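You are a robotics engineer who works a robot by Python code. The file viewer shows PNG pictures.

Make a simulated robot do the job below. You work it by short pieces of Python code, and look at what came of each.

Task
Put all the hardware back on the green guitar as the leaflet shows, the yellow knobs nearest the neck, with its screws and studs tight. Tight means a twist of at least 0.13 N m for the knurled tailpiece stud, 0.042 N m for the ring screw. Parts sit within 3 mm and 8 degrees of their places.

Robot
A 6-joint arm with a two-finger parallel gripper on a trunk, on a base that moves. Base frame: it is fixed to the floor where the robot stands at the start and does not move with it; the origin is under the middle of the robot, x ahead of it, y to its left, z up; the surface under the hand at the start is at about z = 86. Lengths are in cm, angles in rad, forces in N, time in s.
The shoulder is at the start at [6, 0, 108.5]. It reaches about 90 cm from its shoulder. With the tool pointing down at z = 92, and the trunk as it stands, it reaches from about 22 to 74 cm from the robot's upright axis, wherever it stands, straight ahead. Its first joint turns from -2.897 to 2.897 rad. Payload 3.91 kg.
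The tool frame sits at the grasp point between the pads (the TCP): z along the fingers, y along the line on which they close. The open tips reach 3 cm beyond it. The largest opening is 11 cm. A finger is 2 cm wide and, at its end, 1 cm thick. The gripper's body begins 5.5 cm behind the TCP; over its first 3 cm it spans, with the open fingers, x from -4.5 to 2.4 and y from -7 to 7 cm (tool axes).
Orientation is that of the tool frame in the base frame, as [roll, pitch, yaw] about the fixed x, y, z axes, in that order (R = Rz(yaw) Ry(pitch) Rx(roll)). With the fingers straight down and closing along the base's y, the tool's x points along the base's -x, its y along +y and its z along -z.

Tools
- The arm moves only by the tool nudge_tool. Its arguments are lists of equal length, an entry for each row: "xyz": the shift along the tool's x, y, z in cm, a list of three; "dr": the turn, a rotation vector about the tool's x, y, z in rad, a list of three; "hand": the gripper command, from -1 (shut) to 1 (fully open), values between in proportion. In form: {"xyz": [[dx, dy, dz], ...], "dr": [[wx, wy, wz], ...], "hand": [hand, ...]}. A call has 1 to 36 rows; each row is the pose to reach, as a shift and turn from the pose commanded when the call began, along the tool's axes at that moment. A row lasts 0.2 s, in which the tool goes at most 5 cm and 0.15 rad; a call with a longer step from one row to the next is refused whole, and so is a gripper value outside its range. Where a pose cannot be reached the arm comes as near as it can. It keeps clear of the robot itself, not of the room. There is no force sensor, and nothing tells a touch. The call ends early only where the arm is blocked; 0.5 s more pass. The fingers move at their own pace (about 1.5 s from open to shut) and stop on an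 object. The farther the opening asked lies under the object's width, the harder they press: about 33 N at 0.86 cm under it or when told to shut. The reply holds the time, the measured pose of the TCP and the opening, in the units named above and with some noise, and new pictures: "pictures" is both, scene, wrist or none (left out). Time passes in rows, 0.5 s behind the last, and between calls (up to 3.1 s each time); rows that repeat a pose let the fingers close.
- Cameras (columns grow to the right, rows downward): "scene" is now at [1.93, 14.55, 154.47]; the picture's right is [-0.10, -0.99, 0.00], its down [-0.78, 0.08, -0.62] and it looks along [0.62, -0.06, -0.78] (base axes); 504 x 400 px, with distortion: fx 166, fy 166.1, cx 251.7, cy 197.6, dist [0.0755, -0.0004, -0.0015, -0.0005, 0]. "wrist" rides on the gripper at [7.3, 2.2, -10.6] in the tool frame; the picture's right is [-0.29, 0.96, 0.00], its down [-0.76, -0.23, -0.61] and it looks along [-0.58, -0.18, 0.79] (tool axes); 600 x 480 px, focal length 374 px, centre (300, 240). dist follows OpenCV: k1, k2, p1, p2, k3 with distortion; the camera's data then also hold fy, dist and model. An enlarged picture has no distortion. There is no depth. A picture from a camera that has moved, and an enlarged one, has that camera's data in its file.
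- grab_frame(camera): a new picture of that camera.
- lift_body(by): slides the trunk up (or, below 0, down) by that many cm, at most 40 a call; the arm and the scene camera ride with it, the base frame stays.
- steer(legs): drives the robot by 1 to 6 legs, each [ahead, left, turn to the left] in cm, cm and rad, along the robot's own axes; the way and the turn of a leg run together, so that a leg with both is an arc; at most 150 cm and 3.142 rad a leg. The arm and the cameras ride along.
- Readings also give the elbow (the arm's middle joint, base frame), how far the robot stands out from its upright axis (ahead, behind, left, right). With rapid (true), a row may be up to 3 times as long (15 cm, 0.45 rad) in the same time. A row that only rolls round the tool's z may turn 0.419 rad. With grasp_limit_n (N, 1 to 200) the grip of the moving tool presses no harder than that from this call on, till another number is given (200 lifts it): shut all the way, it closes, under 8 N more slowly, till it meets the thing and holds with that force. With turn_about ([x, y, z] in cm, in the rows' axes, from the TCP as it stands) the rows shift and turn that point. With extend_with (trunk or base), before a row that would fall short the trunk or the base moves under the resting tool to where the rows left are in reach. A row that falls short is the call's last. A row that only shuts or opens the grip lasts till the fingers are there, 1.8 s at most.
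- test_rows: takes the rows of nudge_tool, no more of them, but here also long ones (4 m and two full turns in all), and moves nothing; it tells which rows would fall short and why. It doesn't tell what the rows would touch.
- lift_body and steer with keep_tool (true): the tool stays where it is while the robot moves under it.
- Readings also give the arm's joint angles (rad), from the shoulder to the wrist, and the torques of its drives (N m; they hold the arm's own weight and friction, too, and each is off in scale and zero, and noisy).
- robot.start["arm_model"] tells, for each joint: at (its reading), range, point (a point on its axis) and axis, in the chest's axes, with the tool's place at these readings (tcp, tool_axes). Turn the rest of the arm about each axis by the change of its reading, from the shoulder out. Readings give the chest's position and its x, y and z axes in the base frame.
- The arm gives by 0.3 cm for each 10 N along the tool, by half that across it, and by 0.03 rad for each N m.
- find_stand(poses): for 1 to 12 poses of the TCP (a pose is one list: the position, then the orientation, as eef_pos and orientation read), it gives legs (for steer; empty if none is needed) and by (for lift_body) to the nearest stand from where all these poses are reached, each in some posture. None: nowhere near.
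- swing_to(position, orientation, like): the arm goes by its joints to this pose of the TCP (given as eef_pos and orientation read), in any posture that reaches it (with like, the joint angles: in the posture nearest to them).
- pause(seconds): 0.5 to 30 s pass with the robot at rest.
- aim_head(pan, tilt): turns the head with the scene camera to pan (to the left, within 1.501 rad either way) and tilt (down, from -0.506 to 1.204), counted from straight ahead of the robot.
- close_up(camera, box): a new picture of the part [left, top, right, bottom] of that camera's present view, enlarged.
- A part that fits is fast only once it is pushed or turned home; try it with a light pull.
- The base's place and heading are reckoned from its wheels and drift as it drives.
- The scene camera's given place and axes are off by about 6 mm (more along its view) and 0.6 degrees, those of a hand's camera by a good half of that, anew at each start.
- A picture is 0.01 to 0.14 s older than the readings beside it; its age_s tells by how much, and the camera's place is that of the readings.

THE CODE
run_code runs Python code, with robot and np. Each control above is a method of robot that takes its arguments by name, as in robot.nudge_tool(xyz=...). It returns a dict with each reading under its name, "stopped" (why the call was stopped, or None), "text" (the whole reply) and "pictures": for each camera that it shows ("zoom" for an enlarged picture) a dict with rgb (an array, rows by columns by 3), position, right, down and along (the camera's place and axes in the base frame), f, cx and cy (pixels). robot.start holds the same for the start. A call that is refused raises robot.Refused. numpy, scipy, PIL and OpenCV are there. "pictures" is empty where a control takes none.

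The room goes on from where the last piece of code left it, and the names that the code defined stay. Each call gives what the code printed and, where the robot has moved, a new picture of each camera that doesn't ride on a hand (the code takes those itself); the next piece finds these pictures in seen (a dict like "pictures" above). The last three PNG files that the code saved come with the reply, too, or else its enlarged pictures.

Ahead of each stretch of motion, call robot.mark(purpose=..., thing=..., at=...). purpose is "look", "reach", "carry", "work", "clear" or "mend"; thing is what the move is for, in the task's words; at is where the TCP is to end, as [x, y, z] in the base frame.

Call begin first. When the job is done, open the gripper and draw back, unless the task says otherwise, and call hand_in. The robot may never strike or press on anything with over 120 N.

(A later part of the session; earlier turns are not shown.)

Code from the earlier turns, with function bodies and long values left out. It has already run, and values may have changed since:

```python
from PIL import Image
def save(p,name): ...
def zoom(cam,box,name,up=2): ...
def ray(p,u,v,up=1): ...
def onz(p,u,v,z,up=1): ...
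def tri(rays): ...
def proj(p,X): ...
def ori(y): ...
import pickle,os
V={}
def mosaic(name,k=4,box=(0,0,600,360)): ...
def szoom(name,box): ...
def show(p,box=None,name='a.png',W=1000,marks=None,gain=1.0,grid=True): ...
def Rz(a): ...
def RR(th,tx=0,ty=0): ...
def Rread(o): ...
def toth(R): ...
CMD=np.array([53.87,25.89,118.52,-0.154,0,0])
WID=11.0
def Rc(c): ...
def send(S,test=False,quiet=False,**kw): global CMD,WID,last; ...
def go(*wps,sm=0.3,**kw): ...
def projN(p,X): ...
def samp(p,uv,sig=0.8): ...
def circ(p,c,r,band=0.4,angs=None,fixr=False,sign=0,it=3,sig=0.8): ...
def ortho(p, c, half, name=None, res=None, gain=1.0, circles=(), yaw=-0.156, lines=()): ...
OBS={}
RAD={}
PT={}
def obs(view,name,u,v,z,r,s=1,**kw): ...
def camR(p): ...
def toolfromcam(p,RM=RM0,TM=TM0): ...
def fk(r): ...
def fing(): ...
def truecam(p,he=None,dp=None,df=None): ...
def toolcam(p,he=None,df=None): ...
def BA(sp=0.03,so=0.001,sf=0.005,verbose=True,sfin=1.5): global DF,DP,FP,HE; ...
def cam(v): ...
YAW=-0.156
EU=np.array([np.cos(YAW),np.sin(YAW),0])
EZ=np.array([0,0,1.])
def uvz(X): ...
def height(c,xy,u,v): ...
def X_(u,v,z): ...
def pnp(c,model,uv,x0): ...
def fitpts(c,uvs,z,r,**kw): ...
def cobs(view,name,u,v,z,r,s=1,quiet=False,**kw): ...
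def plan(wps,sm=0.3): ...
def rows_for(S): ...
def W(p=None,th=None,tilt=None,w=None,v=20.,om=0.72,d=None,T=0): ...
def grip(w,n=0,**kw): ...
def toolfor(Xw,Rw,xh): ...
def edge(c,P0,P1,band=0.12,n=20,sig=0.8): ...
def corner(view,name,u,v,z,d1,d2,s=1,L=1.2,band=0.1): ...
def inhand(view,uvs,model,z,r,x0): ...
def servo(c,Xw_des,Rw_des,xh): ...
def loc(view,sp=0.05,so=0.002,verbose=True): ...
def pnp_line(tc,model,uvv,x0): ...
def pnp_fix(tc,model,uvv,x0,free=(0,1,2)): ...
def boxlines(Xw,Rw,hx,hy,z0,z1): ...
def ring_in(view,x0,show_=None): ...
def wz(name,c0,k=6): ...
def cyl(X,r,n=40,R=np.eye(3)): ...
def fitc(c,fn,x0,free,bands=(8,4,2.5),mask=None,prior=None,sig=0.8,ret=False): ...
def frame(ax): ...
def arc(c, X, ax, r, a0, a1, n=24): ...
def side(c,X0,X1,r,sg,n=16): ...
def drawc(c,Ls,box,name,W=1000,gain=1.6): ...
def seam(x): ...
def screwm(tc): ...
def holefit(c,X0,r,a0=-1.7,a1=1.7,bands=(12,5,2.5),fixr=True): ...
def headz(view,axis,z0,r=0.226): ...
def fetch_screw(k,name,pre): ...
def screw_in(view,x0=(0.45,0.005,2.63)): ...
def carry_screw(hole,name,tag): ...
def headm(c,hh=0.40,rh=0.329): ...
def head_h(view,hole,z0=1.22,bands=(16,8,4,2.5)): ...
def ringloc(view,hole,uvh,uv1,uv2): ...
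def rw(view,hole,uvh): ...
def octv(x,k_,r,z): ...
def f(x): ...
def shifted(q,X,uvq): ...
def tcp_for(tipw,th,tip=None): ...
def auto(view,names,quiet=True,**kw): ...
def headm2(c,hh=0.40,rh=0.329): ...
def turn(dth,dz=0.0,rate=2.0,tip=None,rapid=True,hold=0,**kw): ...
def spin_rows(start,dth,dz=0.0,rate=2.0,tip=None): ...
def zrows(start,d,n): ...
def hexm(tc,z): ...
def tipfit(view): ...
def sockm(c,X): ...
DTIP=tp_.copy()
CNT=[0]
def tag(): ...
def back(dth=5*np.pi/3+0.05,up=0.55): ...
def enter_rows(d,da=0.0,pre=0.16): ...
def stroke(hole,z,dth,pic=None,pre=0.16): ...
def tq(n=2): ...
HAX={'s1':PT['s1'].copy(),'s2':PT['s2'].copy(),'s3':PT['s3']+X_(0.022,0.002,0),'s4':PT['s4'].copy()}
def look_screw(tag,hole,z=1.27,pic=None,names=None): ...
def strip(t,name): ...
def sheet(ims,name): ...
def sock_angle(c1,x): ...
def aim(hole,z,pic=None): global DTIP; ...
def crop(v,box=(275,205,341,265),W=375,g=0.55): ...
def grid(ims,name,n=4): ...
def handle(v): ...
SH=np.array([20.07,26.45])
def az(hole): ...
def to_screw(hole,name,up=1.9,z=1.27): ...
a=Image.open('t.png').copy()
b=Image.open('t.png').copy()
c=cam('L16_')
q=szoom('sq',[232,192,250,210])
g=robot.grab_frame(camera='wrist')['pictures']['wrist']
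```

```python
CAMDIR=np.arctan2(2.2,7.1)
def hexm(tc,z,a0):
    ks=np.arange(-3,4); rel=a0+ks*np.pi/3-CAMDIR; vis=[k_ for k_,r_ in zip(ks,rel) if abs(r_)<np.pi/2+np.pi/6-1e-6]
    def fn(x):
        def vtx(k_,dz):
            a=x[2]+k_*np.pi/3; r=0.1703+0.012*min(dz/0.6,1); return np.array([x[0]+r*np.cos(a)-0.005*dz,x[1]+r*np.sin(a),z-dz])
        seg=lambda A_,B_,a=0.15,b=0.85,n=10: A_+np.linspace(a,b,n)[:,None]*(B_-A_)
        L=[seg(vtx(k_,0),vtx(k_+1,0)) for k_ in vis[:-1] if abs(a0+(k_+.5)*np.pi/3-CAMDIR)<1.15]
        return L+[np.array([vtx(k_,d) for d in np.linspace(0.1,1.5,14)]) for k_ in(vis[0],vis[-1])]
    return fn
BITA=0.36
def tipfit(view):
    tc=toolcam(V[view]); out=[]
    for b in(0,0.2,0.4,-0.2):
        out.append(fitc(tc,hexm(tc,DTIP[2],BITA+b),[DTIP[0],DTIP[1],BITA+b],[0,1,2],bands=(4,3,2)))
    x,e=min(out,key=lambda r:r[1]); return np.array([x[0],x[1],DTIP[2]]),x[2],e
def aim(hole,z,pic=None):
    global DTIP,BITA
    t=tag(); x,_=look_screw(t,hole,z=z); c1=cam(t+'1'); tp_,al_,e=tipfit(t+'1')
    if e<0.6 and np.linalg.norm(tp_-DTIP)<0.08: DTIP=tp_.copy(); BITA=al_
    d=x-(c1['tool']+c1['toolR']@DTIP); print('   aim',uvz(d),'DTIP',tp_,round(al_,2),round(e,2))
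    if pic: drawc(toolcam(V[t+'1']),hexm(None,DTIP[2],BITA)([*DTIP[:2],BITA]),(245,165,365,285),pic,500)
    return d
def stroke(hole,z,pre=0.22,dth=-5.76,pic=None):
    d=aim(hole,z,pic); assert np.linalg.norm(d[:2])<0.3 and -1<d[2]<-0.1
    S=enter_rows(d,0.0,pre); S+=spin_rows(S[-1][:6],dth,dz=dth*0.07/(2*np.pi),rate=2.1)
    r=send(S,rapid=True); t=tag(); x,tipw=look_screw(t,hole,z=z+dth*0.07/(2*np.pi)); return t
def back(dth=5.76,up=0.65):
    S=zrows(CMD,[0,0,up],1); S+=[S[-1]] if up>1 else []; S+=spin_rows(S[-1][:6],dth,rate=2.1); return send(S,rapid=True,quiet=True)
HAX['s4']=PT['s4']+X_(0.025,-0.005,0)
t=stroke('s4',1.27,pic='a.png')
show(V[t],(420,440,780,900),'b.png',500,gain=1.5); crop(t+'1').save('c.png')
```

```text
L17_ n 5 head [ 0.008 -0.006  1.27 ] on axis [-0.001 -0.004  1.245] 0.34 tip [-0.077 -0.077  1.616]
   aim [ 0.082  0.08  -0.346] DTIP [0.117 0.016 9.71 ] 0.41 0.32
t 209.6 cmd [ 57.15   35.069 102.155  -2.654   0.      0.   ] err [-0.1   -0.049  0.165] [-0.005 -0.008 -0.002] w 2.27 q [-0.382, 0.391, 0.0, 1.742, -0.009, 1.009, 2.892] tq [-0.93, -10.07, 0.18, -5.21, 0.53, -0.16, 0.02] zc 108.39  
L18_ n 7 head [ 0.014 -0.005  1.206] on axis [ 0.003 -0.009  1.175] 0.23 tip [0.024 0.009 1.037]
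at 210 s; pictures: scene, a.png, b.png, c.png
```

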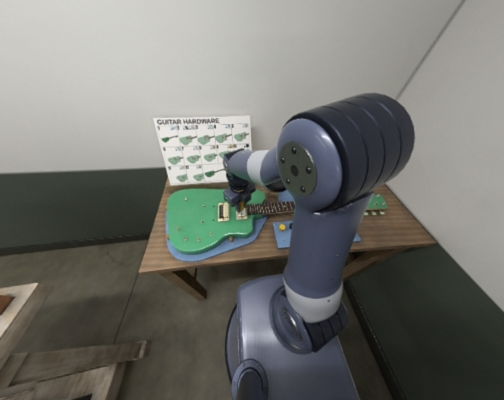

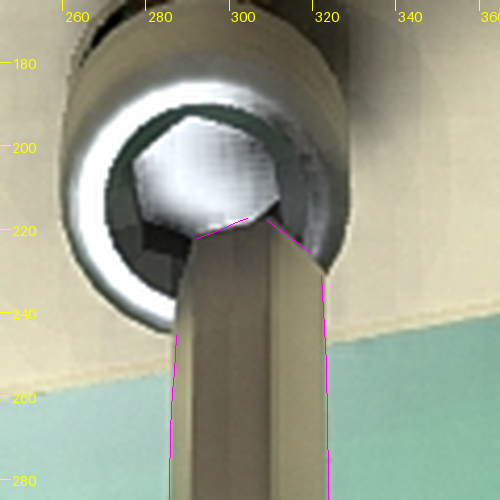

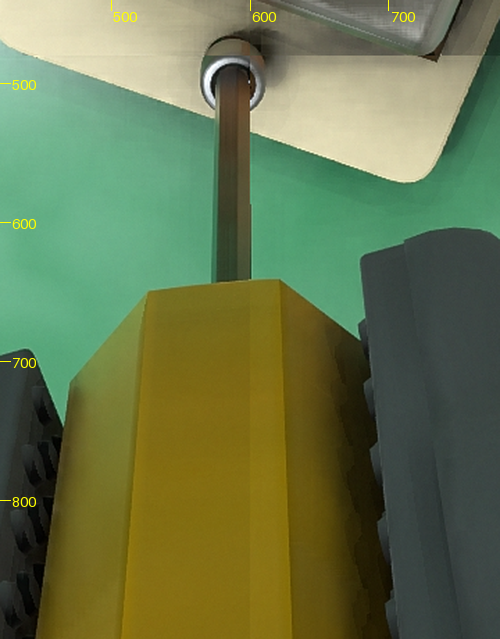

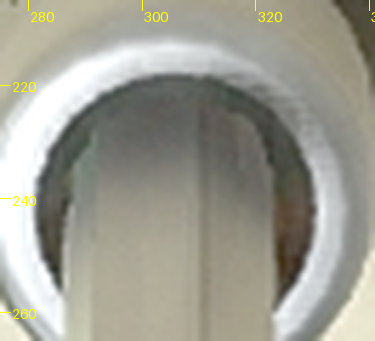

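```python
ims=[]; z=1.205
for i in range(3):
    back(up=0.65 if i==0 else 0.82); t=stroke('s4',z,pre=0.4); z-=0.064; ims.append(crop(t+'1'))
grid(ims,'a.png',3)
```

```text
L19_ n 6 head [ 0.009 -0.005  1.205] on axis [-0.    -0.003  1.177] 0.3 tip [0.007 0.044 1.567]
   aim [ 0.004 -0.046 -0.362] DTIP [0.115 0.018 9.71 ] 0.23 0.31
t 217.3 cmd [ 57.145  35.024 101.919  -2.654   0.      0.   ] err [-0.085 -0.124  0.441] [ 0.001  0.002 -0.001] w 2.27 q [-0.374, 0.389, 0.0, 1.745, 0.003, 1.005, 2.871] tq [-0.49, -7.51, 0.33, -3.07, -0.1, -0.17, 0.02] zc 108.52  
L20_ n 7 head [ 0.013 -0.006  1.141] on axis [ 0.003 -0.009  1.113] 0.26 tip [ 0.023 -0.004  1.088]
L21_ n 6 head [ 0.01  -0.004  1.141] on axis [-0.    -0.002  1.111] 0.33 tip [-0.002  0.006  1.435]
   aim [ 0.012 -0.01  -0.294] DTIP [0.115 0.018 9.71 ] 0.22 0.27
t 224.8 cmd [ 57.155  35.012 101.92   -2.654   0.      0.   ] err [-0.085  0.058  0.36 ] [ 0.008 -0.004 -0.001] w 2.27 q [-0.379, 0.393, 0.0, 1.745, -0.003, 1.004, 2.873] tq [-0.33, -8.85, 0.21, -4.06, 0.08, 0.02, 0.02] zc 108.51  
L22_ n 7 head [ 0.016 -0.008  1.077] on axis [ 0.004 -0.012  1.044] 0.24 tip [ 0.024 -0.008  0.91 ]
L23_ n 4 head [ 0.006 -0.011  1.077] on axis [-0.002 -0.009  1.054] 0.28 tip [-0.033  0.031  1.554]
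   aim [ 0.026 -0.044 -0.477] DTIP [0.13  0.017 9.71 ] 0.4 0.27
t 232.5 cmd [ 57.176  34.958 101.739  -2.654   0.      0.   ] err [-0.196 -0.018  0.371] [-0. -0. -0.] w 2.27 q [-0.375, 0.394, 0.0, 1.745, 0.002, 1.002, 2.875] tq [0.28, -7.51, 0.2, -4.48, -0.11, -0.25, -0.02] zc 108.51  
L24_ n 7 head [ 0.011 -0.007  1.013] on axis [ 0.003 -0.009  0.991] 0.15 tip [0.032 0.003 0.846]
at 232 s; pictures: scene, a.png
```

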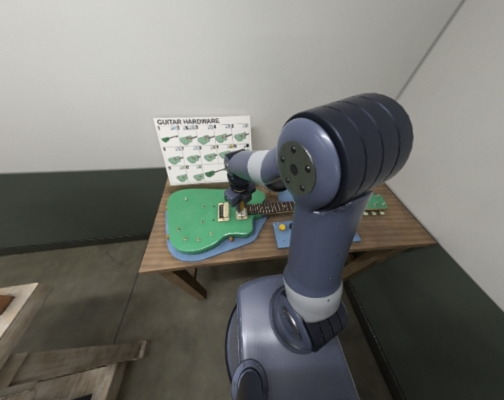

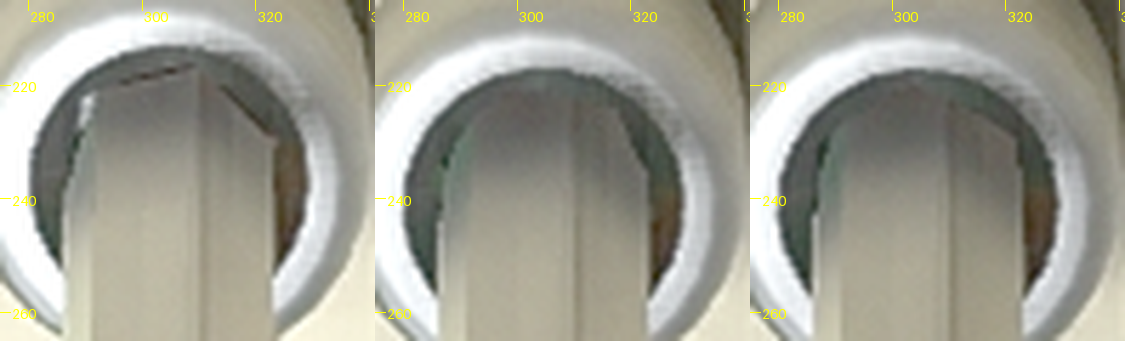

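```python
TQ={}
def final(hole,first=2.9,steps=(0.4,0.4,0.4),pre=1.25,z=1.02):
    d=aim(hole,z); assert np.linalg.norm(d[:2])<0.3 and -1<d[2]<-0.1
    S=enter_rows(d,0.0,0.4); S+=spin_rows(S[-1][:6],-0.8,dz=-(pre-0.4),rate=2.0); S+=spin_rows(S[-1][:6],-(first-0.8),rate=2.1)
    r=send(S,rapid=True); wz('e0',(296,125),6); TQ[hole]=[r['joint torques'][6]]; FI[:]=[crop('e0')]
    more(hole,steps)
def more(hole,steps):
    for st in steps:
        r=send(spin_rows(CMD,-st,rate=2.1),rapid=True); wz('e0',(296,125),6); TQ[hole].append(r['joint torques'][6]); FI.append(crop('e0'))
    grid(FI,'a.png',4); print(TQ[hole])
FI=[]
back(up=0.82); final('s4')
```

```text
L25_ n 6 head [ 0.011 -0.006  1.02 ] on axis [-0.001 -0.004  0.987] 0.28 tip [ 0.027 -0.032  1.297]
   aim [-0.005  0.025 -0.277] DTIP [0.118 0.015 9.71 ] 0.42 0.4
t 238.7 cmd [ 57.405  35.041 100.972   0.206   0.      0.   ] err [-0.085 -0.141  1.118] [ 0.004 -0.005  0.003] w 2.27 q [-0.377, 0.407, 0.0, 1.731, -0.002, 1.009, 0.016] tq [0.12, -2.08, 0.32, -0.07, 0.07, -0.69, 0.05] zc 108.51  
t 239.5 cmd [ 57.399  34.994 100.972  -0.194   0.      0.   ] err [-0.109 -0.074  0.998] [ 0.002  0.004 -0.001] w 2.27 q [-0.374, 0.403, 0.0, 1.737, 0.002, 1.004, 0.412] tq [-0.45, -2.74, 0.34, -0.11, 0.14, -0.92, 0.06] zc 108.51  
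t 240.0 cmd [ 57.376  34.953 100.972  -0.594   0.      0.   ] err [-0.076 -0.053  0.998] [0.008 0.002 0.004] w 2.27 q [-0.374, 0.403, 0.0, 1.735, 0.003, 1.005, 0.803] tq [0.08, -2.12, 0.35, -0.61, 0.07, -0.66, 0.15] zc 108.51  
t 240.7 cmd [ 57.338  34.924 100.972  -0.994   0.      0.   ] err [-0.078 -0.054  0.998] [0.001 0.001 0.   ] w 2.27 q [-0.372, 0.401, 0.0, 1.737, 0.003, 1.004, 1.21] tq [0.23, -2.27, 0.41, -0.7, 0.1, -0.69, 0.14] zc 108.51  
[0.05, 0.06, 0.15, 0.14]
at 241 s; pictures: scene, a.png
```

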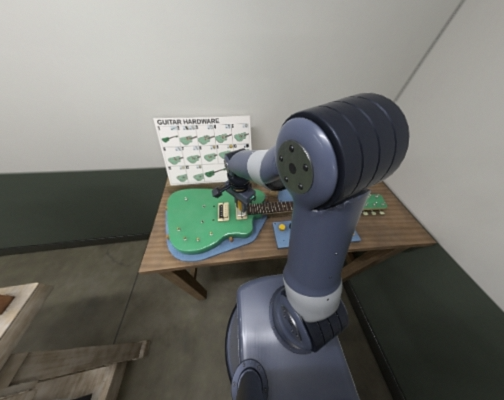

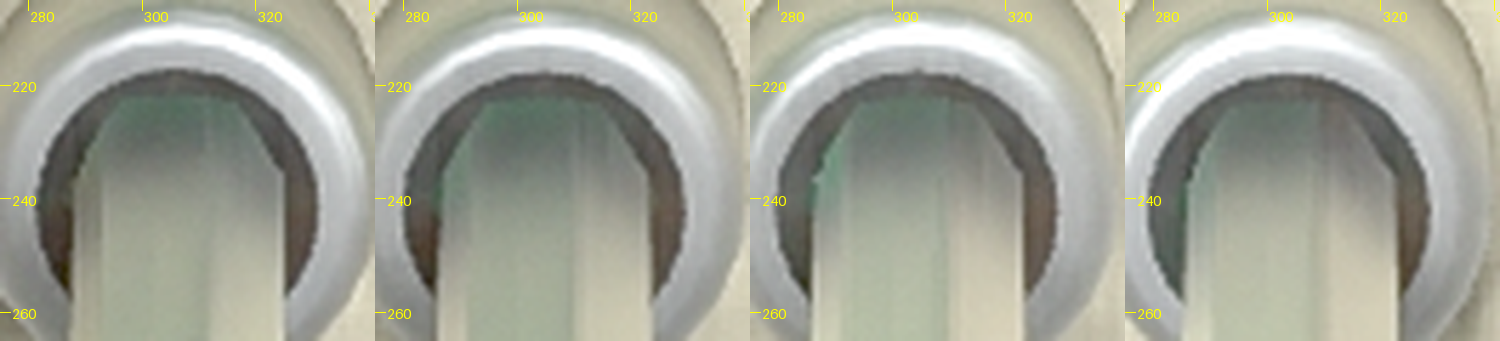

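```python
def to_screw(hole,name,up=2.0,z=1.27):
    robot.mark(purpose='work',thing=name,at=[float(a) for a in PT[hole]+(1.0+DTIP[2])*EZ])
    S=zrows(CMD,[0,0,up],3); a=S[-1]; tip0=a[:3]+Rc(a)@DTIP; th1=az(hole)+2.88
    tip1=HAX[hole]+(z+0.42)*EZ+[0.08,0.13,0]; n=int(np.ceil(abs(th1-a[3])/0.42))+1
    wts=np.ones(n); wts[0]=wts[-1]=0.5; fr=np.cumsum(wts)/wts.sum()
    for f_ in fr:
        g=min(1,f_/0.8); g=g*g*(3-2*g); tp=tip0+(tip1-tip0)*g; tp[2]=tip1[2]+(tip0[2]-tip1[2])*(1-f_)+0.7*np.sin(np.pi*min(1,f_))
        th=a[3]+(th1-a[3])*f_; S.append(np.r_[tp-RR(th)@DTIP,th,0,0,WID])
    return send(S,rapid=True)
def rundown(hole):
    ims=[]; z=1.27
    for i in range(4):
        if i: back(up=0.82)
        t=stroke(hole,z,pre=0.4); z-=0.064; ims.append(crop(t+'1'))
    grid(ims,'b.png',4)
to_screw('s2','bridge ring near screw')
rundown('s2')
```

```text
t 244.1 cmd [ 58.315  42.995 102.866   3.285   0.      0.   ] err [-0.045  0.065  0.034] [-0.001 -0.002  0.005] w 2.27 q [-0.56, 0.464, 0.0, 1.613, 0.0, 1.068, -2.876] tq [-0.69, -12.81, 0.32, -6.45, 0.11, 0.03, 0.07] zc 108.5  
L26_ n 9 head [-0.009 -0.009  1.27 ] on axis [ 0.    -0.009  1.295] 0.14 tip [-0.125  0.097  1.676]
   aim [ 0.115 -0.11  -0.406] DTIP [0.12  0.012 9.71 ] 0.4 0.27
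t 248.1 cmd [ 58.431  42.809 101.936  -2.475   0.      0.   ] err [-0.191  0.171  0.324] [ 0.001 -0.    -0.   ] w 2.27 q [-0.555, 0.473, 0.0, 1.623, 0.002, 1.042, 2.873] tq [-0.55, -9.64, 0.37, -4.04, -0.2, -0.29, 0.02] zc 108.51  
L27_ n 13 head [ 0.    -0.018  1.206] on axis [ 0.008 -0.014  1.23 ] 0.27 tip [ 0.016 -0.009  1.046]
L28_ n 10 head [-0.002 -0.016  1.206] on axis [-0.    -0.016  1.212] 0.24 tip [ 0.005 -0.082  1.449]
   aim [-0.003  0.068 -0.243] DTIP [0.116 0.011 9.71 ] 0.4 0.29
t 255.8 cmd [ 58.437  42.878 101.989  -2.475   0.      0.   ] err [-0.087  0.032  0.311] [0.001 0.    0.003] w 2.27 q [-0.555, 0.475, 0.0, 1.618, 0.0, 1.051, 2.876] tq [-0.43, -9.68, 0.37, -4.26, -0.07, -0.35, 0.02] zc 108.51  
L29_ n 13 head [-0.002 -0.018  1.142] on axis [ 0.007 -0.013  1.171] 0.21 tip [ 0.01 -0.01  1.1 ]
L30_ n 9 head [-0.007 -0.008  1.142] on axis [-0.    -0.008  1.163] 0.18 tip [0.029 0.082 1.564]
   aim [-0.035 -0.089 -0.422] DTIP [0.114 0.011 9.71 ] 0.44 0.42
t 263.6 cmd [ 58.389  42.797 101.863  -2.475   0.      0.   ] err [-0.069  0.143  0.357] [ 0.001  0.002 -0.006] w 2.27 q [-0.555, 0.473, 0.0, 1.628, 0.0, 1.035, 2.875] tq [-1.17, -10.11, 0.26, -4.57, 0.01, -0.06, 0.06] zc 108.5  
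L31_ n 14 head [-0.004 -0.017  1.078] on axis [ 0.006 -0.012  1.111] 0.12 tip [ 0.008 -0.018  0.929]
L32_ n 9 head [-0.01  -0.01   1.078] on axis [ 0.    -0.01   1.107] 0.31 tip [ 0.046 -0.052  1.394]
   aim [-0.062  0.045 -0.316] DTIP [0.118 0.016 9.71 ] 0.47 0.35
t 271.3 cmd [ 58.334  42.848 101.842  -2.475   0.      0.   ] err [ 0.076 -0.088  0.388] [-0.001 -0.005 -0.005] w 2.27 q [-0.559, 0.475, 0.0, 1.625, -0.005, 1.04, 2.883] tq [-1.25, -9.37, 0.45, -3.9, 0.1, -0.11, 0.05] zc 108.51  
L33_ n 14 head [-0.002 -0.017  1.014] on axis [ 0.007 -0.012  1.042] 0.19 tip [ 0.017 -0.011  0.969]
at 271 s; pictures: scene, b.png
```

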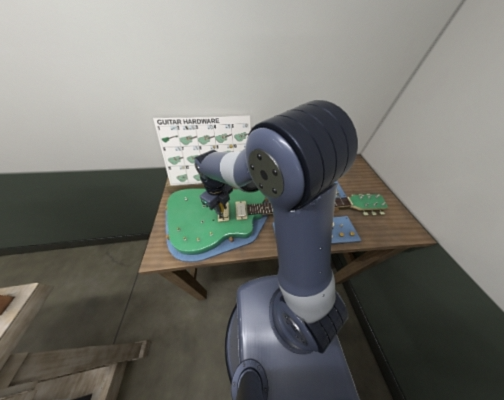

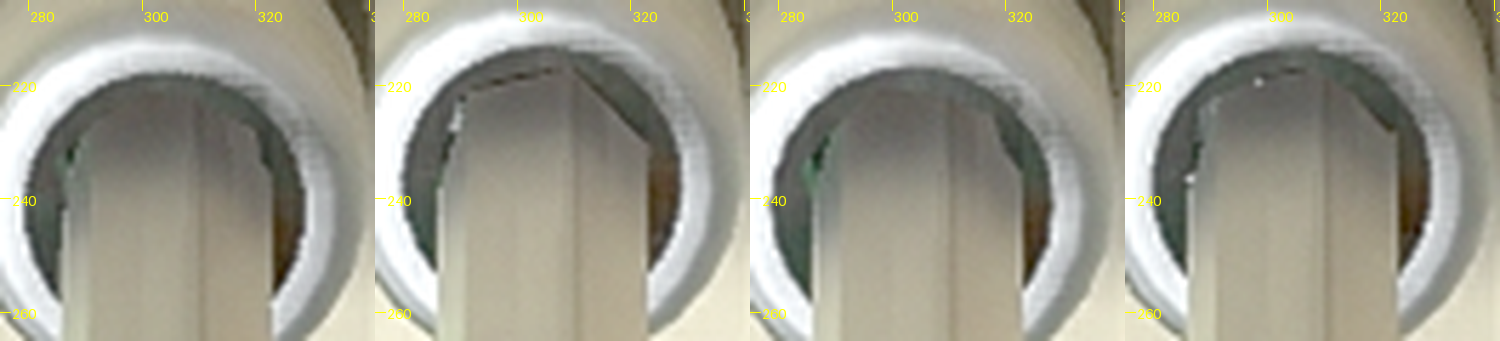

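```python
def tighten(hole):
    back(up=0.82); final(hole,first=3.2,steps=(),z=1.02)
    while len(TQ[hole])<5 and not(len(TQ[hole])>1 and (TQ[hole][-1]+TQ[hole][-2])/2>=0.10): more(hole,(0.35,))
tighten('s2')
```

```text
L34_ n 9 head [-0.006 -0.011  1.02 ] on axis [-0.    -0.011  1.036] 0.22 tip [-0.077 -0.002  1.373]
   aim [ 0.059 -0.009 -0.353] DTIP [0.13 0.02 9.71] 0.21 0.32
t 277.8 cmd [ 58.636  42.879 100.999   0.085   0.      0.   ] err [-0.086 -0.049  1.061] [ 0.002  0.001 -0.002] w 2.27 q [-0.555, 0.485, 0.0, 1.614, 0.0, 1.042, 0.314] tq [-0.29, -3.95, 0.4, -0.29, 0.19, -0.74, 0.09] zc 108.48  
[0.09]
t 278.4 cmd [ 58.625  42.835 100.999  -0.265   0.      0.   ] err [-0.085 -0.025  1.061] [ 0.004  0.    -0.002] w 2.27 q [-0.555, 0.485, 0.0, 1.616, -0.002, 1.04, 0.661] tq [-0.37, -3.48, 0.28, -0.38, 0.13, -0.72, 0.12] zc 108.48  
[0.09, 0.12]
at 278 s; pictures: scene, a.png
```

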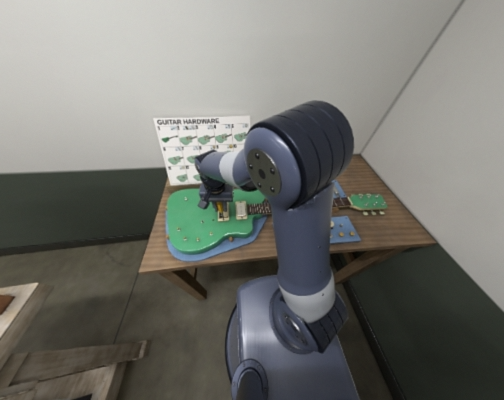

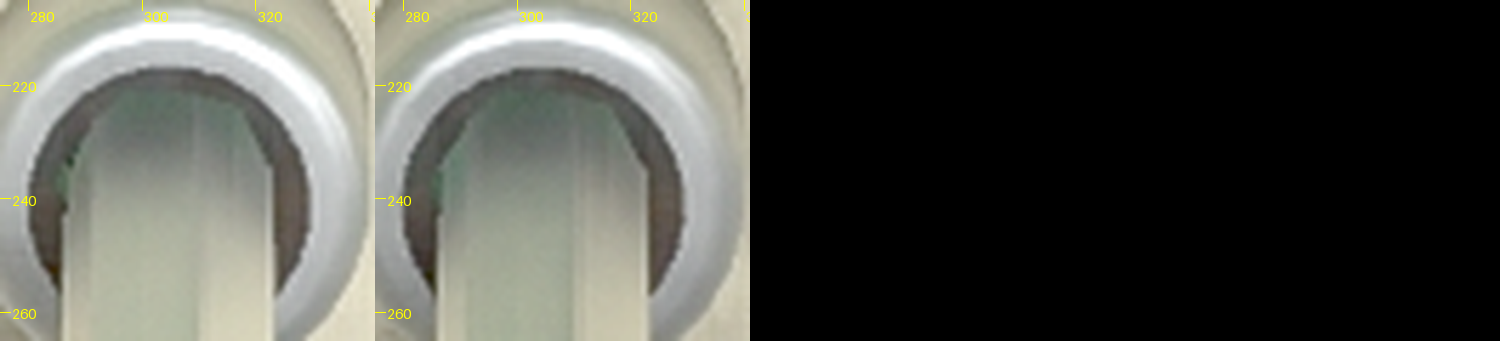

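```python
to_screw('s1','bridge ring far screw')
rundown('s1')
tighten('s1')
c=cam('L%d_'%CNT[0])
p=wz('s3chk',(300,100),6); c=cam('s3chk'); u=(proj(c,HAX['s3']+EZ)-[p['cx'],p['cy']])/6+[300,240]; print(u)
p=wz('s3chk',u,6); c=cam('s3chk'); x,e=min((fitc(c,headm(c),HAX['s3']+X_(a,b,1.0),[0,1],bands=(8,4,2.5)) for a in(-.1,0,.1) for b in(-.1,0,.1)),key=lambda r:r[1]); print(e)
ortho(c,x-0.04*EZ,0.45,'c.png',res=0.0015,gain=1.8,yaw=0)
```

```text
t 281.4 cmd [ 66.703  41.698 102.867   3.193   0.      0.   ] err [ 0.007  0.092 -0.027] [ 0.001 -0.003  0.003] w 2.27 q [-0.469, 0.639, 0.0, 1.34, -0.002, 1.166, -2.876] tq [-1.11, -15.4, 0.32, -7.24, -0.06, 0.07, 0.02] zc 108.45  
L35_ n 5 head [ 0.004 -0.002  1.27 ] on axis [-0.    -0.002  1.259] 0.29 tip [-0.112  0.109  1.587]
   aim [ 0.122 -0.114 -0.317] DTIP [0.124 0.016 9.71 ] 0.53 0.18
t 285.3 cmd [ 66.818  41.503 102.025  -2.567   0.      0.   ] err [-0.188 -0.053  0.265] [0.003 0.001 0.002] w 2.27 q [-0.463, 0.646, 0.0, 1.347, 0.002, 1.148, 2.875] tq [-0.79, -13.33, 0.35, -4.93, -0.08, -0.16, 0.03] zc 108.46  
L36_ n 4 head [-0.002 -0.012  1.206] on axis [ 0.004 -0.009  1.224] 0.22 tip [ 0.022 -0.002  1.07 ]
L37_ n 10 head [ 0.005 -0.003  1.206] on axis [-0.    -0.002  1.192] 0.3 tip [ 0.013 -0.025  1.578]
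   aim [-0.001  0.021 -0.372] DTIP [0.117 0.014 9.71 ] 0.53 0.24
t 292.8 cmd [ 66.821  41.528 101.949  -2.567   0.      0.   ] err [-0.151  0.072  0.531] [ 0.001 -0.001  0.002] w 2.27 q [-0.464, 0.646, 0.0, 1.347, 0.0, 1.147, 2.875] tq [-0.96, -12.22, 0.1, -4.33, -0.07, -0.15, 0.0] zc 108.46  
L38_ n 8 head [ 0.008 -0.005  1.142] on axis [ 0.003 -0.007  1.128] 0.26 tip [0.02  0.002 1.106]
L39_ n 8 head [ 0.008 -0.003  1.142] on axis [-0.    -0.002  1.118] 0.36 tip [ 0.056 -0.011  1.469]
   aim [-0.049  0.007 -0.327] DTIP [0.118 0.013 9.71 ] 0.56 0.25
t 300.5 cmd [ 66.774  41.542 101.918  -2.567   0.      0.   ] err [-0.074  0.028  0.292] [ 0.    -0.003 -0.004] w 2.27 q [-0.466, 0.644, 0.0, 1.354, -0.003, 1.138, 2.88] tq [-1.19, -13.1, 0.41, -4.88, -0.02, -0.09, 0.06] zc 108.46  
L40_ n 7 head [ 0.01  -0.003  1.078] on axis [ 0.003 -0.006  1.057] 0.23 tip [ 0.01  -0.002  0.921]
L41_ n 8 head [ 0.009 -0.002  1.078] on axis [-0.    -0.001  1.052] 0.32 tip [-0.07   0.041  1.474]
   aim [ 0.068 -0.042 -0.396] DTIP [0.129 0.017 9.71 ] 0.52 0.29
t 308.1 cmd [ 66.835  41.484 101.818  -2.567   0.      0.   ] err [-0.045  0.156  0.452] [0.006 0.003 0.001] w 2.27 q [-0.463, 0.649, 0.0, 1.346, 0.002, 1.147, 2.871] tq [0.07, -11.93, 0.31, -4.83, 0.01, -0.27, 0.06] zc 108.48  
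L42_ n 8 head [ 0.008 -0.005  1.014] on axis [ 0.003 -0.007  1.001] 0.22 tip [0.032 0.007 0.977]
L43_ n 10 head [ 0.009 -0.005  1.02 ] on axis [-0.    -0.004  0.994] 0.34 tip [ 0.061 -0.027  1.361]
   aim [-0.042  0.02  -0.341] DTIP [0.119 0.012 9.71 ] 0.54 0.29
t 314.6 cmd [ 67.023  41.557 100.987  -0.007   0.      0.   ] err [-0.153 -0.007  1.063] [ 0.002 -0.002 -0.002] w 2.27 q [-0.466, 0.656, 0.0, 1.339, -0.003, 1.145, 0.319] tq [-0.05, -4.53, 0.31, -0.6, 0.14, -0.52, 0.12] zc 108.51  
[0.12]
t 315.2 cmd [ 67.012  41.517 100.987  -0.357   0.      0.   ] err [-0.122 -0.007  1.063] [ 0.003 -0.005  0.001] w 2.27 q [-0.464, 0.658, 0.0, 1.337, -0.002, 1.148, 0.663] tq [-0.6, -5.06, 0.18, -0.36, 0.18, -0.52, 0.07] zc 108.51  
[0.12, 0.07]
t 315.8 cmd [ 66.987  41.483 100.987  -0.707   0.      0.   ] err [-0.177  0.037  1.153] [ 0.006 -0.002 -0.005] w 2.27 q [-0.463, 0.653, 0.0, 1.346, -0.002, 1.14, 1.012] tq [-0.14, -5.38, 0.35, 0.17, 0.01, -0.18, 0.13] zc 108.51  
[0.12, 0.07, 0.13]
[214.53  215.238]
0.49251164537451647
at 316 s; pictures: scene, b.png, a.png, c.png
```

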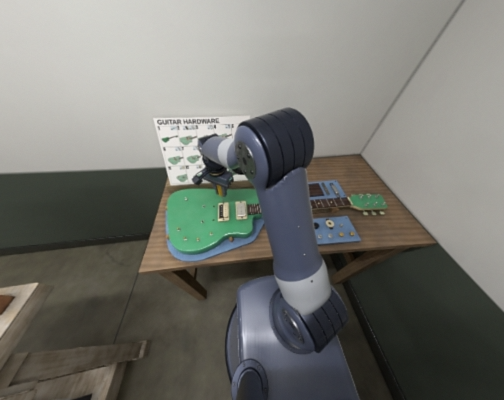

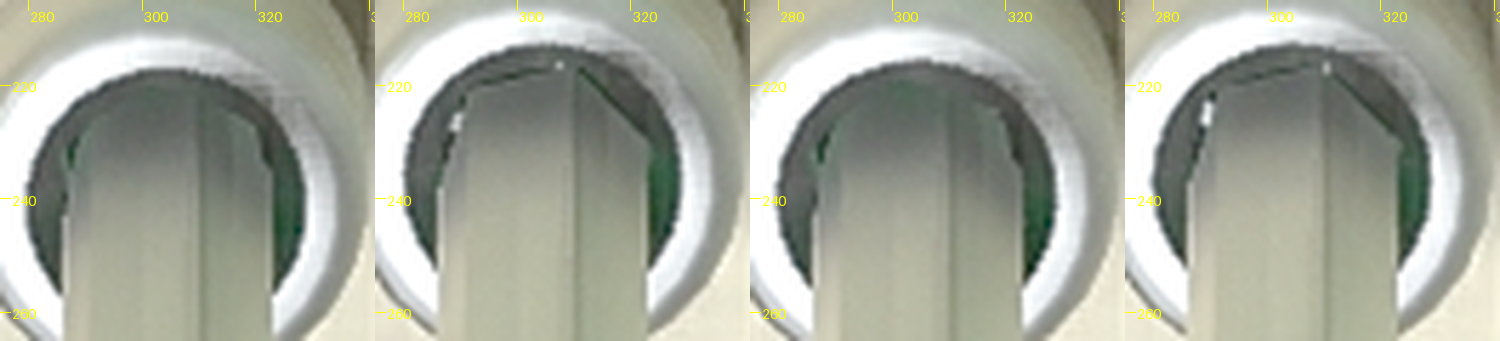

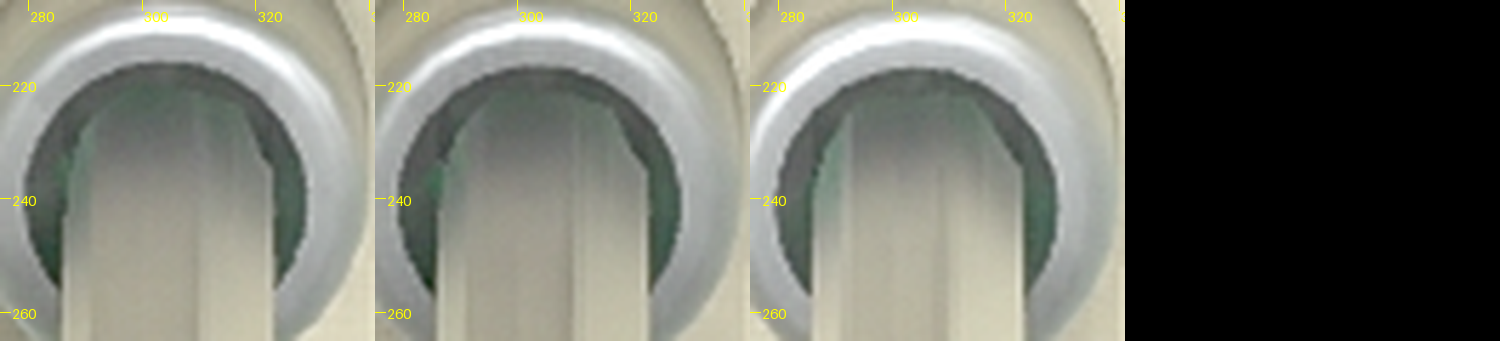

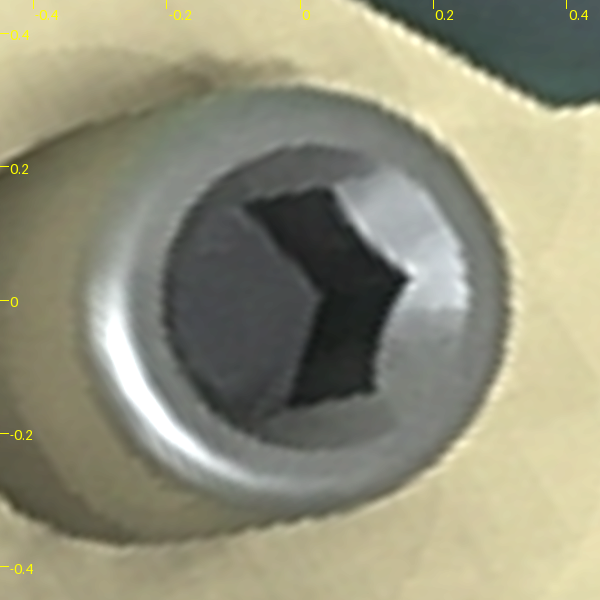

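```python
robot.mark(purpose='work',thing='neck ring far screw',at=[65.6,33.7,102.2])
tp=tcp_for(HAX['s3']+1.42*EZ+[0.03,0.1,0],0.73)
go(W(d=[0,0,2.1],v=5),W(tp+[0,0,0.7],th=0.73,v=10),W(tp,v=3))
d=aim('s3',1.0); assert np.linalg.norm(d[:2])<0.3 and -1<d[2]<-0.1
S=enter_rows(d,0.0,0.4); S+=zrows(S[-1][:6],[0,0,-0.85],2); S+=spin_rows(S[-1][:6],-0.4,rate=2.1)
r=send(S,rapid=True); wz('e0',(296,125),6); TQ['s3']=[r['joint torques'][6]]; FI[:]=[crop('e0')]
more('s3',(0.3,))
```

```text
t 319.1 cmd [ 65.681  33.818 102.585   0.73    0.      0.   ] err [-0.071 -0.008  0.045] [-0.004 -0.004  0.005] w 2.27 q [-0.312, 0.574, 0.0, 1.454, -0.003, 1.119, -0.567] tq [-0.86, -14.63, 0.24, -6.57, -0.05, -0.03, 0.05] zc 108.38  
L44_ n 11 head [0.006 0.004 1.   ] on axis [-0.     0.     1.021] 0.3 tip [-0.147  0.035  1.335]
   aim [ 0.168 -0.035 -0.335] DTIP [0.125 0.027 9.71 ] 0.53 0.53
t 320.8 cmd [ 65.858  33.709 100.939   0.33    0.      0.   ] err [-0.188 -0.099  1.131] [0.005 0.001 0.003] w 2.27 q [-0.309, 0.59, 0.0, 1.45, 0.0, 1.105, -0.18] tq [0.15, -2.99, 0.29, -0.17, 0.04, -0.71, 0.14] zc 108.46  
t 321.7 cmd [ 65.857  33.67  100.939   0.03    0.      0.   ] err [-0.187 -0.1    1.131] [0.003 0.002 0.002] w 2.27 q [-0.307, 0.588, 0.0, 1.452, 0.002, 1.103, 0.12] tq [0.05, -3.33, 0.35, 0.02, -0.04, -0.74, 0.09] zc 108.45  
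[0.14, 0.09]
at 322 s; pictures: scene, a.png
```

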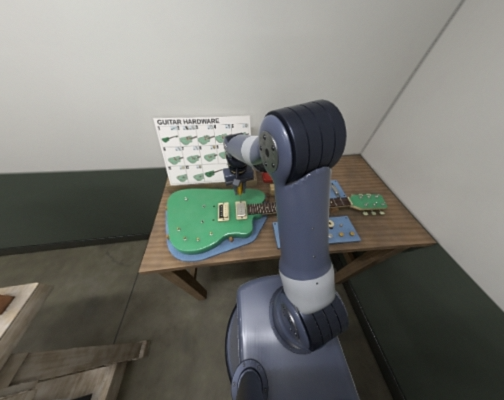

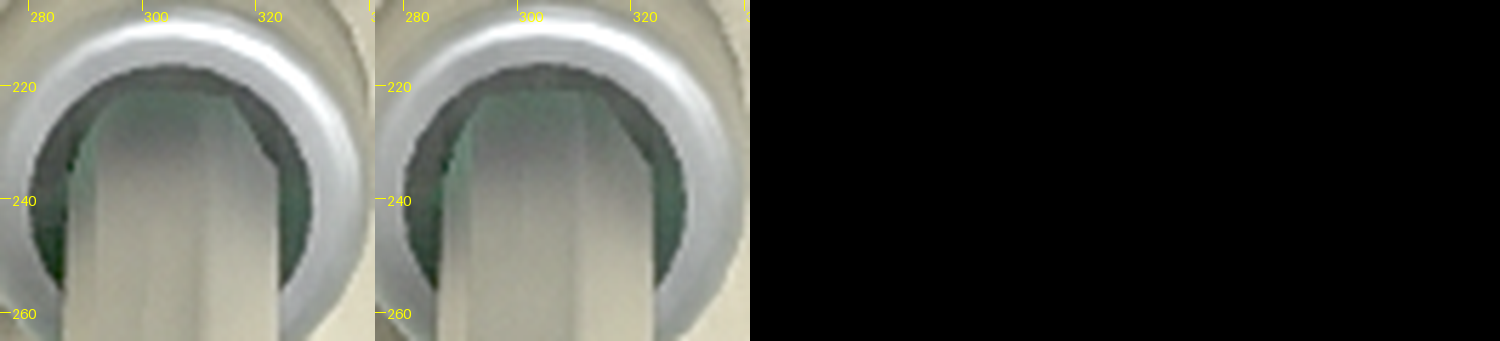

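```python
PT['ms3']=X_(73.02,22.70,86.88); RAD['ms3']=0.37
tp=tcp_for(X_(67.70,25.60,92.6)+[0.05,0.1,0],0.45)
robot.mark(purpose='carry',thing='hex screwdriver',at=[float(tp[0]),float(tp[1]),96.3])
go(W(d=[0,0,2.6],v=6),W(tp+[0,0,1.2],th=0.45,v=16),W(tp,v=5))
p=wz('blk',(296,125),6); c=cam('blk')
Hb,rr,e=holefit(c,X_(67.70,25.60,91.88),0.304,a0=-2,a1=2,bands=(22,10,4,2.5),fixr=False); d=Hb-(c['tool']+c['toolR']@DTIP); print(uvz(Hb),rr,e,uvz(d))
drawc(c,[cyl(Hb,rr)],(200,120,410,330),'a.png',630)
```

```text
t 324.1 cmd [ 71.03  14.9  102.31   0.45   0.     0.  ] err [-0.02  0.03  0.02] [ 0.002 -0.006  0.002] w 2.27 q [0.07, 0.723, 0.0, 1.215, -0.005, 1.204, -0.672] tq [-0.86, -16.32, 0.16, -7.31, -0.06, -0.04, 0.05] zc 108.52  
[67.694 25.659 91.88 ] 0.30071001194354446 0.1804578221882767 [ 0.116  0.001 -0.507]
at 324 s; pictures: scene, a.png
```

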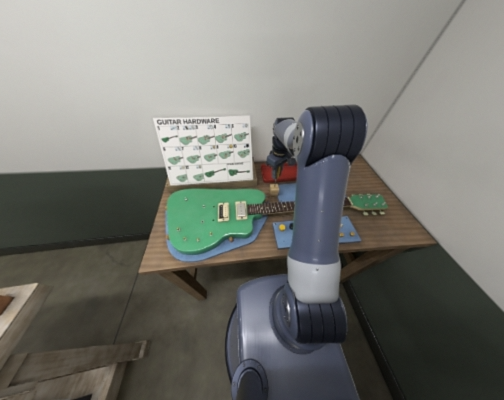

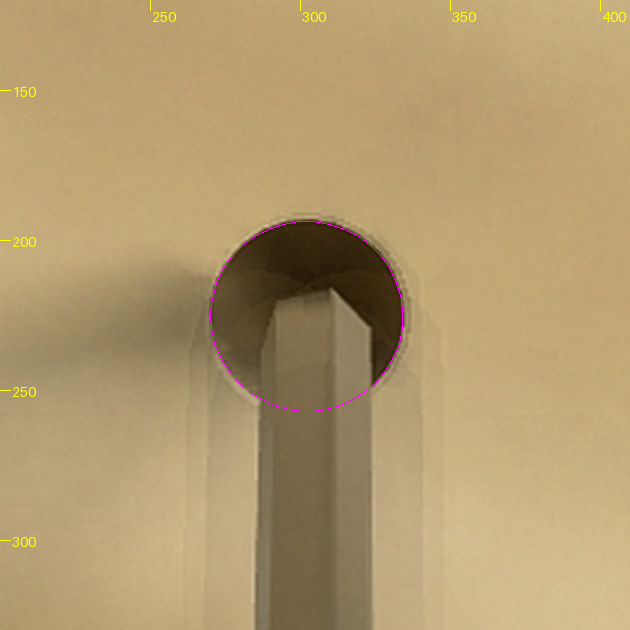

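```python
go(W(d=0.14*EU-0.3*EZ,v=1.5),W(np.r_[CMD[:2]+0.14*EU[:2],97.2],v=6),W(np.r_[CMD[:2]+0.14*EU[:2],96.26],v=3),sm=0.2)
robot.mark(purpose='clear',thing='hex screwdriver',at=[71.1,14.9,105])
grip(4.0)
P=mosaic('rel',box=(150,60,450,300)); show(P,None,'b.png',600,gain=1.3)
co=cam('o'); cb=cam('b')
for n,a,b in[('pin1',(143,133),(580*1.2,332*1.2)),('sc4',(340.5,59),(972*1.2,200*1.2)),('washer',(105,438),(405*1.2,672*1.2))]:
    X,e=tri([ray(cam('A'),*a),ray(co,*b)]); print(n,uvz(X),e)
show(V['o'],(600,220,850,440),'a.png',900,gain=1.5)
```

```text
t 326.2 cmd [71.168 14.879 96.26   0.45   0.     0.   ] err [ 0.082 -0.099 -0.04 ] [-0.001 -0.003  0.002] w 2.27 q [0.07, 0.813, 0.0, 1.264, -0.005, 1.065, -0.67] tq [-1.12, -17.34, 0.17, -6.92, -0.02, -0.05, 0.06] zc 108.52  
t 326.7 cmd [71.168 14.879 96.26   0.45   0.     0.   ] err [ 0.072 -0.129 -0.01 ] [-0.001 -0.001  0.002] w 3.97 q [0.073, 0.813, 0.0, 1.262, 0.0, 1.068, -0.675] tq [-0.78, -17.38, 0.4, -6.81, -0.05, 0.09, 0.06] zc 108.52  
pin1 [40.548 10.995 89.647] [0.008, 0.008]
sc4 [40.55  15.984 88.989] [0.005, 0.005]
washer [46.258  4.458 88.683] [0.02, 0.02]
at 327 s; pictures: scene, b.png, a.png
```

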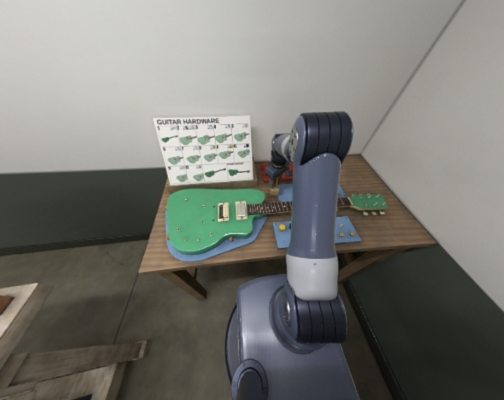

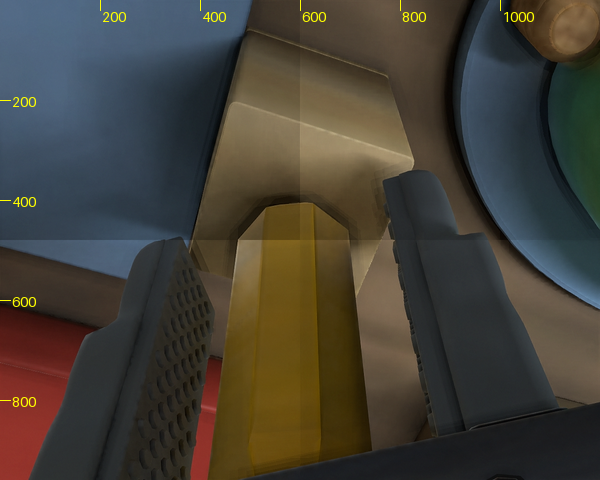

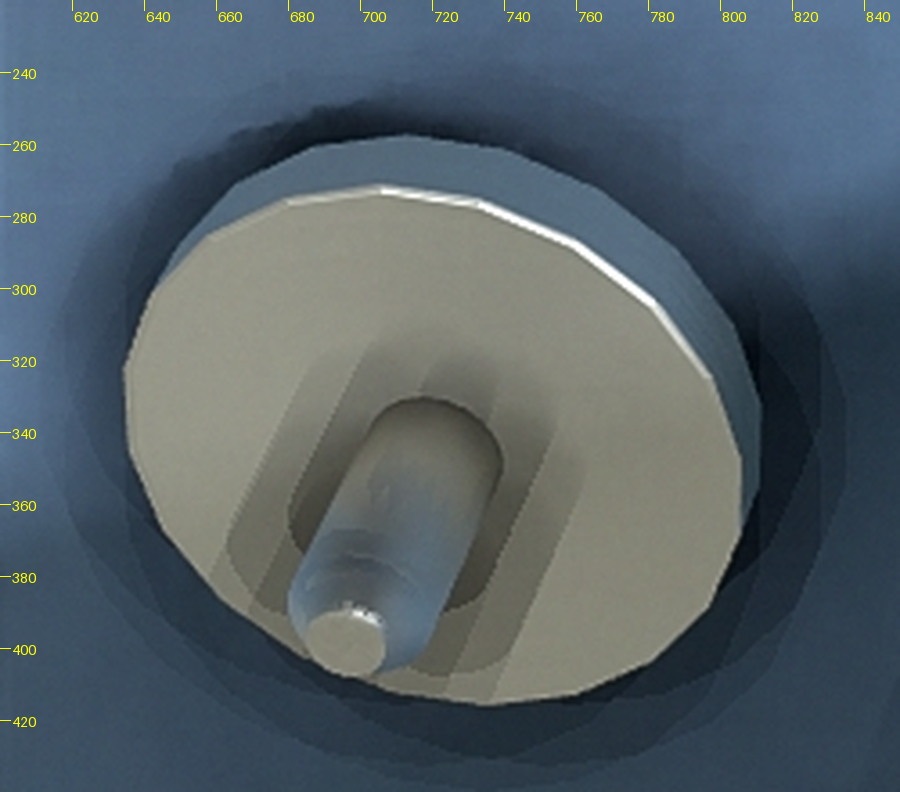

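```python
co=cam('o'); X4=onz(co,972*1.2,200*1.2,89.27); sh=X_(40.56,16.11,89.27)-X4; co['position']=co['position']+sh; print(uvz(sh))
cA=cam('A')
Xp,e=tri([ray(cA,143,133),ray(co,696,398)]); print(uvz(Xp),e)
Xw=height(co,Xp,720,343); print(uvz(Xw),circ(co,Xw,0.9,band=0.2))
Xp2=onz(co,262*1.2,417*1.2,Xp[2]); print(uvz(Xp2))
g=np.r_[Xp[:2]+0.45*EU[:2],94.6]
robot.mark(purpose='reach',thing='first bridge post',at=[float(g[0]),float(g[1]),91.9])
go(W(d=[0,0,9.5],v=14),W(X_(60,21,104.5),w=2.4,v=20),W(g+[0,0,2.5],th=YAW,v=22),W(g,v=8))
P=mosaic('po1',box=(0,60,450,300)); show(P,None,'a.png',1400,gain=1.3)
```

```text
[0.155 0.074 0.   ]
[40.557 11.206 89.932] [0.017, 0.017]
[40.551 11.2   88.89 ] (array([41.834,  4.749, 88.89 ]), np.float64(0.8841714997696785), 0.0024227061952463245)
[40.556  6.804 89.932]
t 330.5 cmd [42.25   4.699 94.6   -0.156  0.     0.   ] err [-0.09   0.051  0.02 ] [ 0.     0.001 -0.004] w 2.41 q [0.628, 0.415, 0.0, 2.037, 0.005, 0.688, -0.63] tq [-0.77, -9.18, 0.32, -4.14, -0.03, -0.03, 0.03] zc 108.5
at 331 s; pictures: scene, a.png
```

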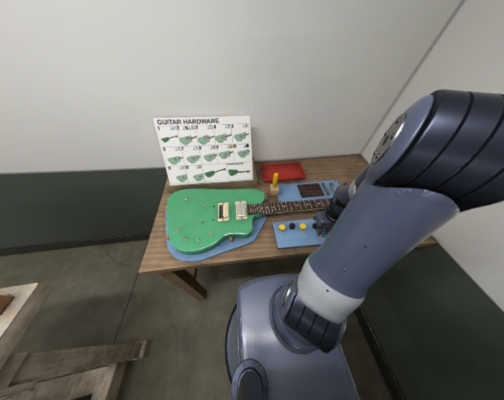

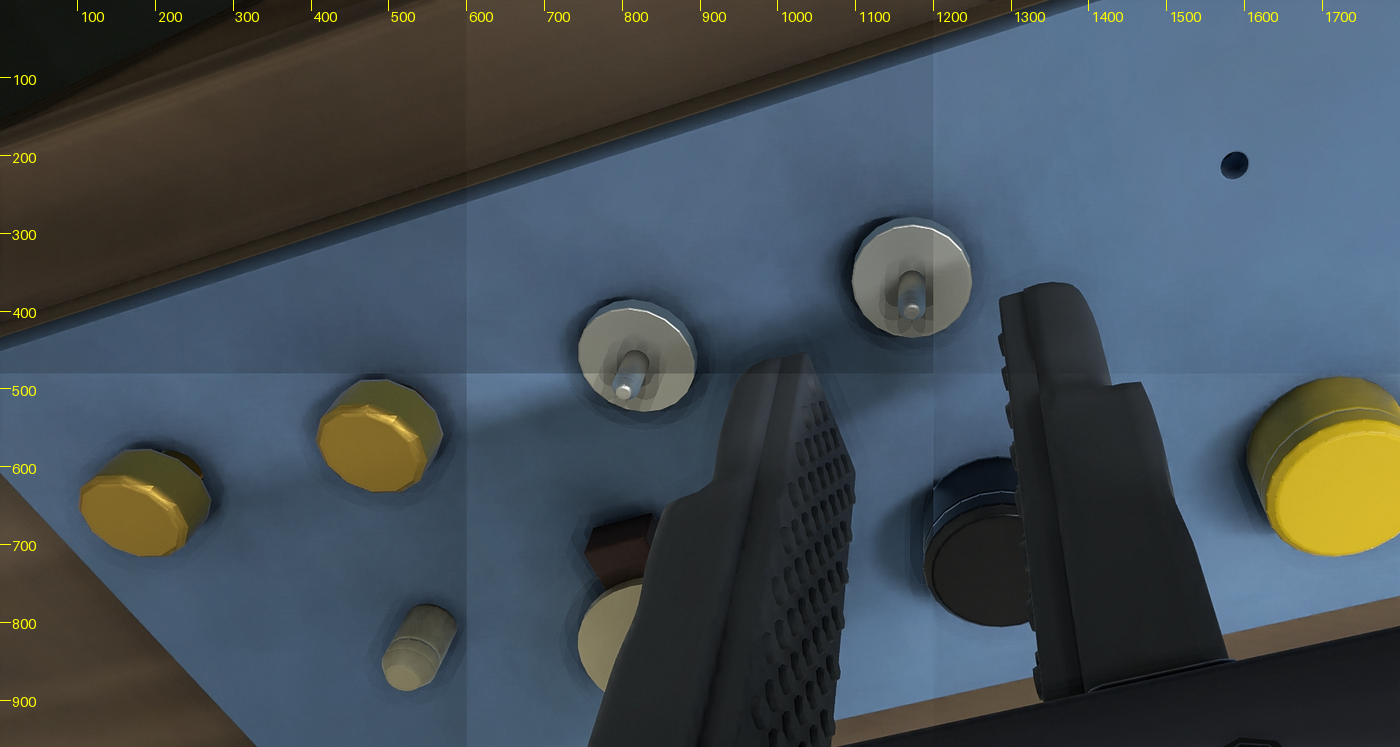

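```python
for k_ in list(OBS):
    if k_[0].startswith('L') or k_[1].startswith('cp') : OBS.pop(k_)
k=1800/1400
cobs('po1','w1',912*k,281*k,88.89,0.88,band=0.08); cobs('po1','w2',635*k,360*k,88.89,0.88,band=0.08)
cobs('po1','pin1',912*k,311*k,89.93,0.11,band=0.35); cobs('po1','pin2',623*k,392*k,89.93,0.11,band=0.35)
cobs('o','w1',720,343,88.89,0.88,band=0.08); cobs('o','w2',298*1.2,371*1.2,88.89,0.88,band=0.08)
cobs('o','pin1',696,398,89.93,0.11,band=0.35); cobs('o','pin2',262*1.2,417*1.2,89.93,0.11,band=0.35)
cobs('A','w1',168,127,88.89,0.88,band=0.08); OBS[('A','pin1')]=np.array([143,133.])
cobs('o','sc4',972*1.2,200*1.2,89.3,0.227,band=0.2)
cobs('po1','y2',1355*k,490*k,89.5,1.34,band=0.08,angs=np.linspace(-1.3,1.3,20)-np.pi/2) if False else None
cobs('po1','th4',1234*k,165*k,88.0,0.21); 
BA(0.06,0.0015,0.003,verbose=False)
for n in('w1','w2','pin1','pin2','sc4','y1','y2','k2'): print(n,uvz(PT[n]))
c=cam('po1'); print(DP['po1'],c['tool']-CMD[:3],c['toolR'].T@(PT['w1']-c['tool']),c['toolR'].T@(PT['pin1']-c['tool']))
print('mat',height(c,PT['sc4'],*OBS[('po1','th4')]))
```

```text
po1 w1 [40.525 11.035 88.89 ] 0.889 0.0022
po1 w2 [40.526  6.552 88.89 ] 0.892 0.0019
po1 pin1 [40.504 11.043 89.93 ] 0.109 0.0024
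po1 pin2 [40.504  6.572 89.93 ] 0.11 0.003
o w1 [40.434 11.117 88.89 ] 0.884 0.0025
o w2 [40.447  6.678 88.89 ] 0.885 0.0026
o pin1 [40.407 11.145 89.93 ] 0.109 0.0021
o pin2 [40.423  6.721 89.93 ] 0.108 0.0029
A w1 [40.585 11.145 88.89 ] 0.889 0.0044
o sc4 [40.411 16.057 89.3  ] 0.225 0.0009
po1 th4 [40.512 16.019 88.   ] 0.204 0.001
cost 96.8 HE [-0.149  0.018  0.011] [-4.415  3.027 -3.567] sd [0.026 0.017 0.039] [0.827 0.989 0.841] FP [0.977 0.083] df -0.0015 0.0014
F 27 rms 0.3 dp [-0.046 -0.01  -0.032] [-1.384  1.045 -0.259] [('ms1', array([-0.5, -1.9]))]
w1 [40.553 11.067 88.845]
w2 [40.573  6.552 88.809]
pin1 [40.541 11.077 89.866]
pin2 [40.57   6.558 89.819]
sc4 [40.553 16.047 89.228]
y1 [46.253 26.057 89.347]
y2 [45.862 16.896 89.37 ]
k2 [45.736 11.086 89.412]
[ 0.026  0.036 -0.014 -0.    -0.     0.001] [-0.158 -0.031  0.02 ] [ 0.324 -0.09   5.774] [ 0.332 -0.078  4.753]
mat [42.548  9.578 87.935]
at 331 s; pictures: none, as the robot has not moved
```

```python
d=Rc(CMD)@(np.array([0.324,-0.09,5.774])-[0.55,0,3.10])
go(W(d=d*[1,1,0.5],v=6),W(d=d*[0,0,0.5],v=3,w=1.6))
POSTG=CMD.copy()
grip(0,grasp_limit_n=25)
p=wz('pg0',(292,165),5); show(p,None,'b.png',700,gain=1.3)
robot.mark(purpose='carry',thing='first bridge post',at=[67.2,45.9,95.2])
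go(W(d=[0,0,2.8],v=5))
p=wz('pg1',(292,165),5); show(p,None,'a.png',900,gain=1.3)
```

```text
t 331.9 cmd [42.459  4.575 91.926 -0.156  0.     0.   ] err [ 0.071  0.015 -0.026] [ 0.     0.003 -0.003] w 1.57 q [0.627, 0.499, 0.0, 2.044, 0.007, 0.599, -0.63] tq [-1.09, -9.94, 0.25, -4.1, 0.01, 0.08, 0.08] zc 108.5  
t 332.9 cmd [42.459  4.575 91.926 -0.156  0.     0.   ] err [ 0.071  0.015 -0.036] [ 0.     0.003 -0.003] w 0.27 q [0.625, 0.499, 0.0, 2.044, 0.005, 0.599, -0.628] tq [-0.32, -10.55, 0.25, -3.15, -0.01, 0.07, 0.04] zc 108.5  
t 334.2 cmd [42.459  4.575 94.726 -0.156  0.     0.   ] err [-0.009  0.145 -0.056] [ 0.001  0.005 -0.001] w 0.27 q [0.625, 0.417, 0.0, 2.028, 0.005, 0.696, -0.628] tq [-1.14, -10.08, 0.38, -4.71, 0.01, 0.1, 0.07] zc 108.5
at 334 s; pictures: scene, b.png, a.png
```

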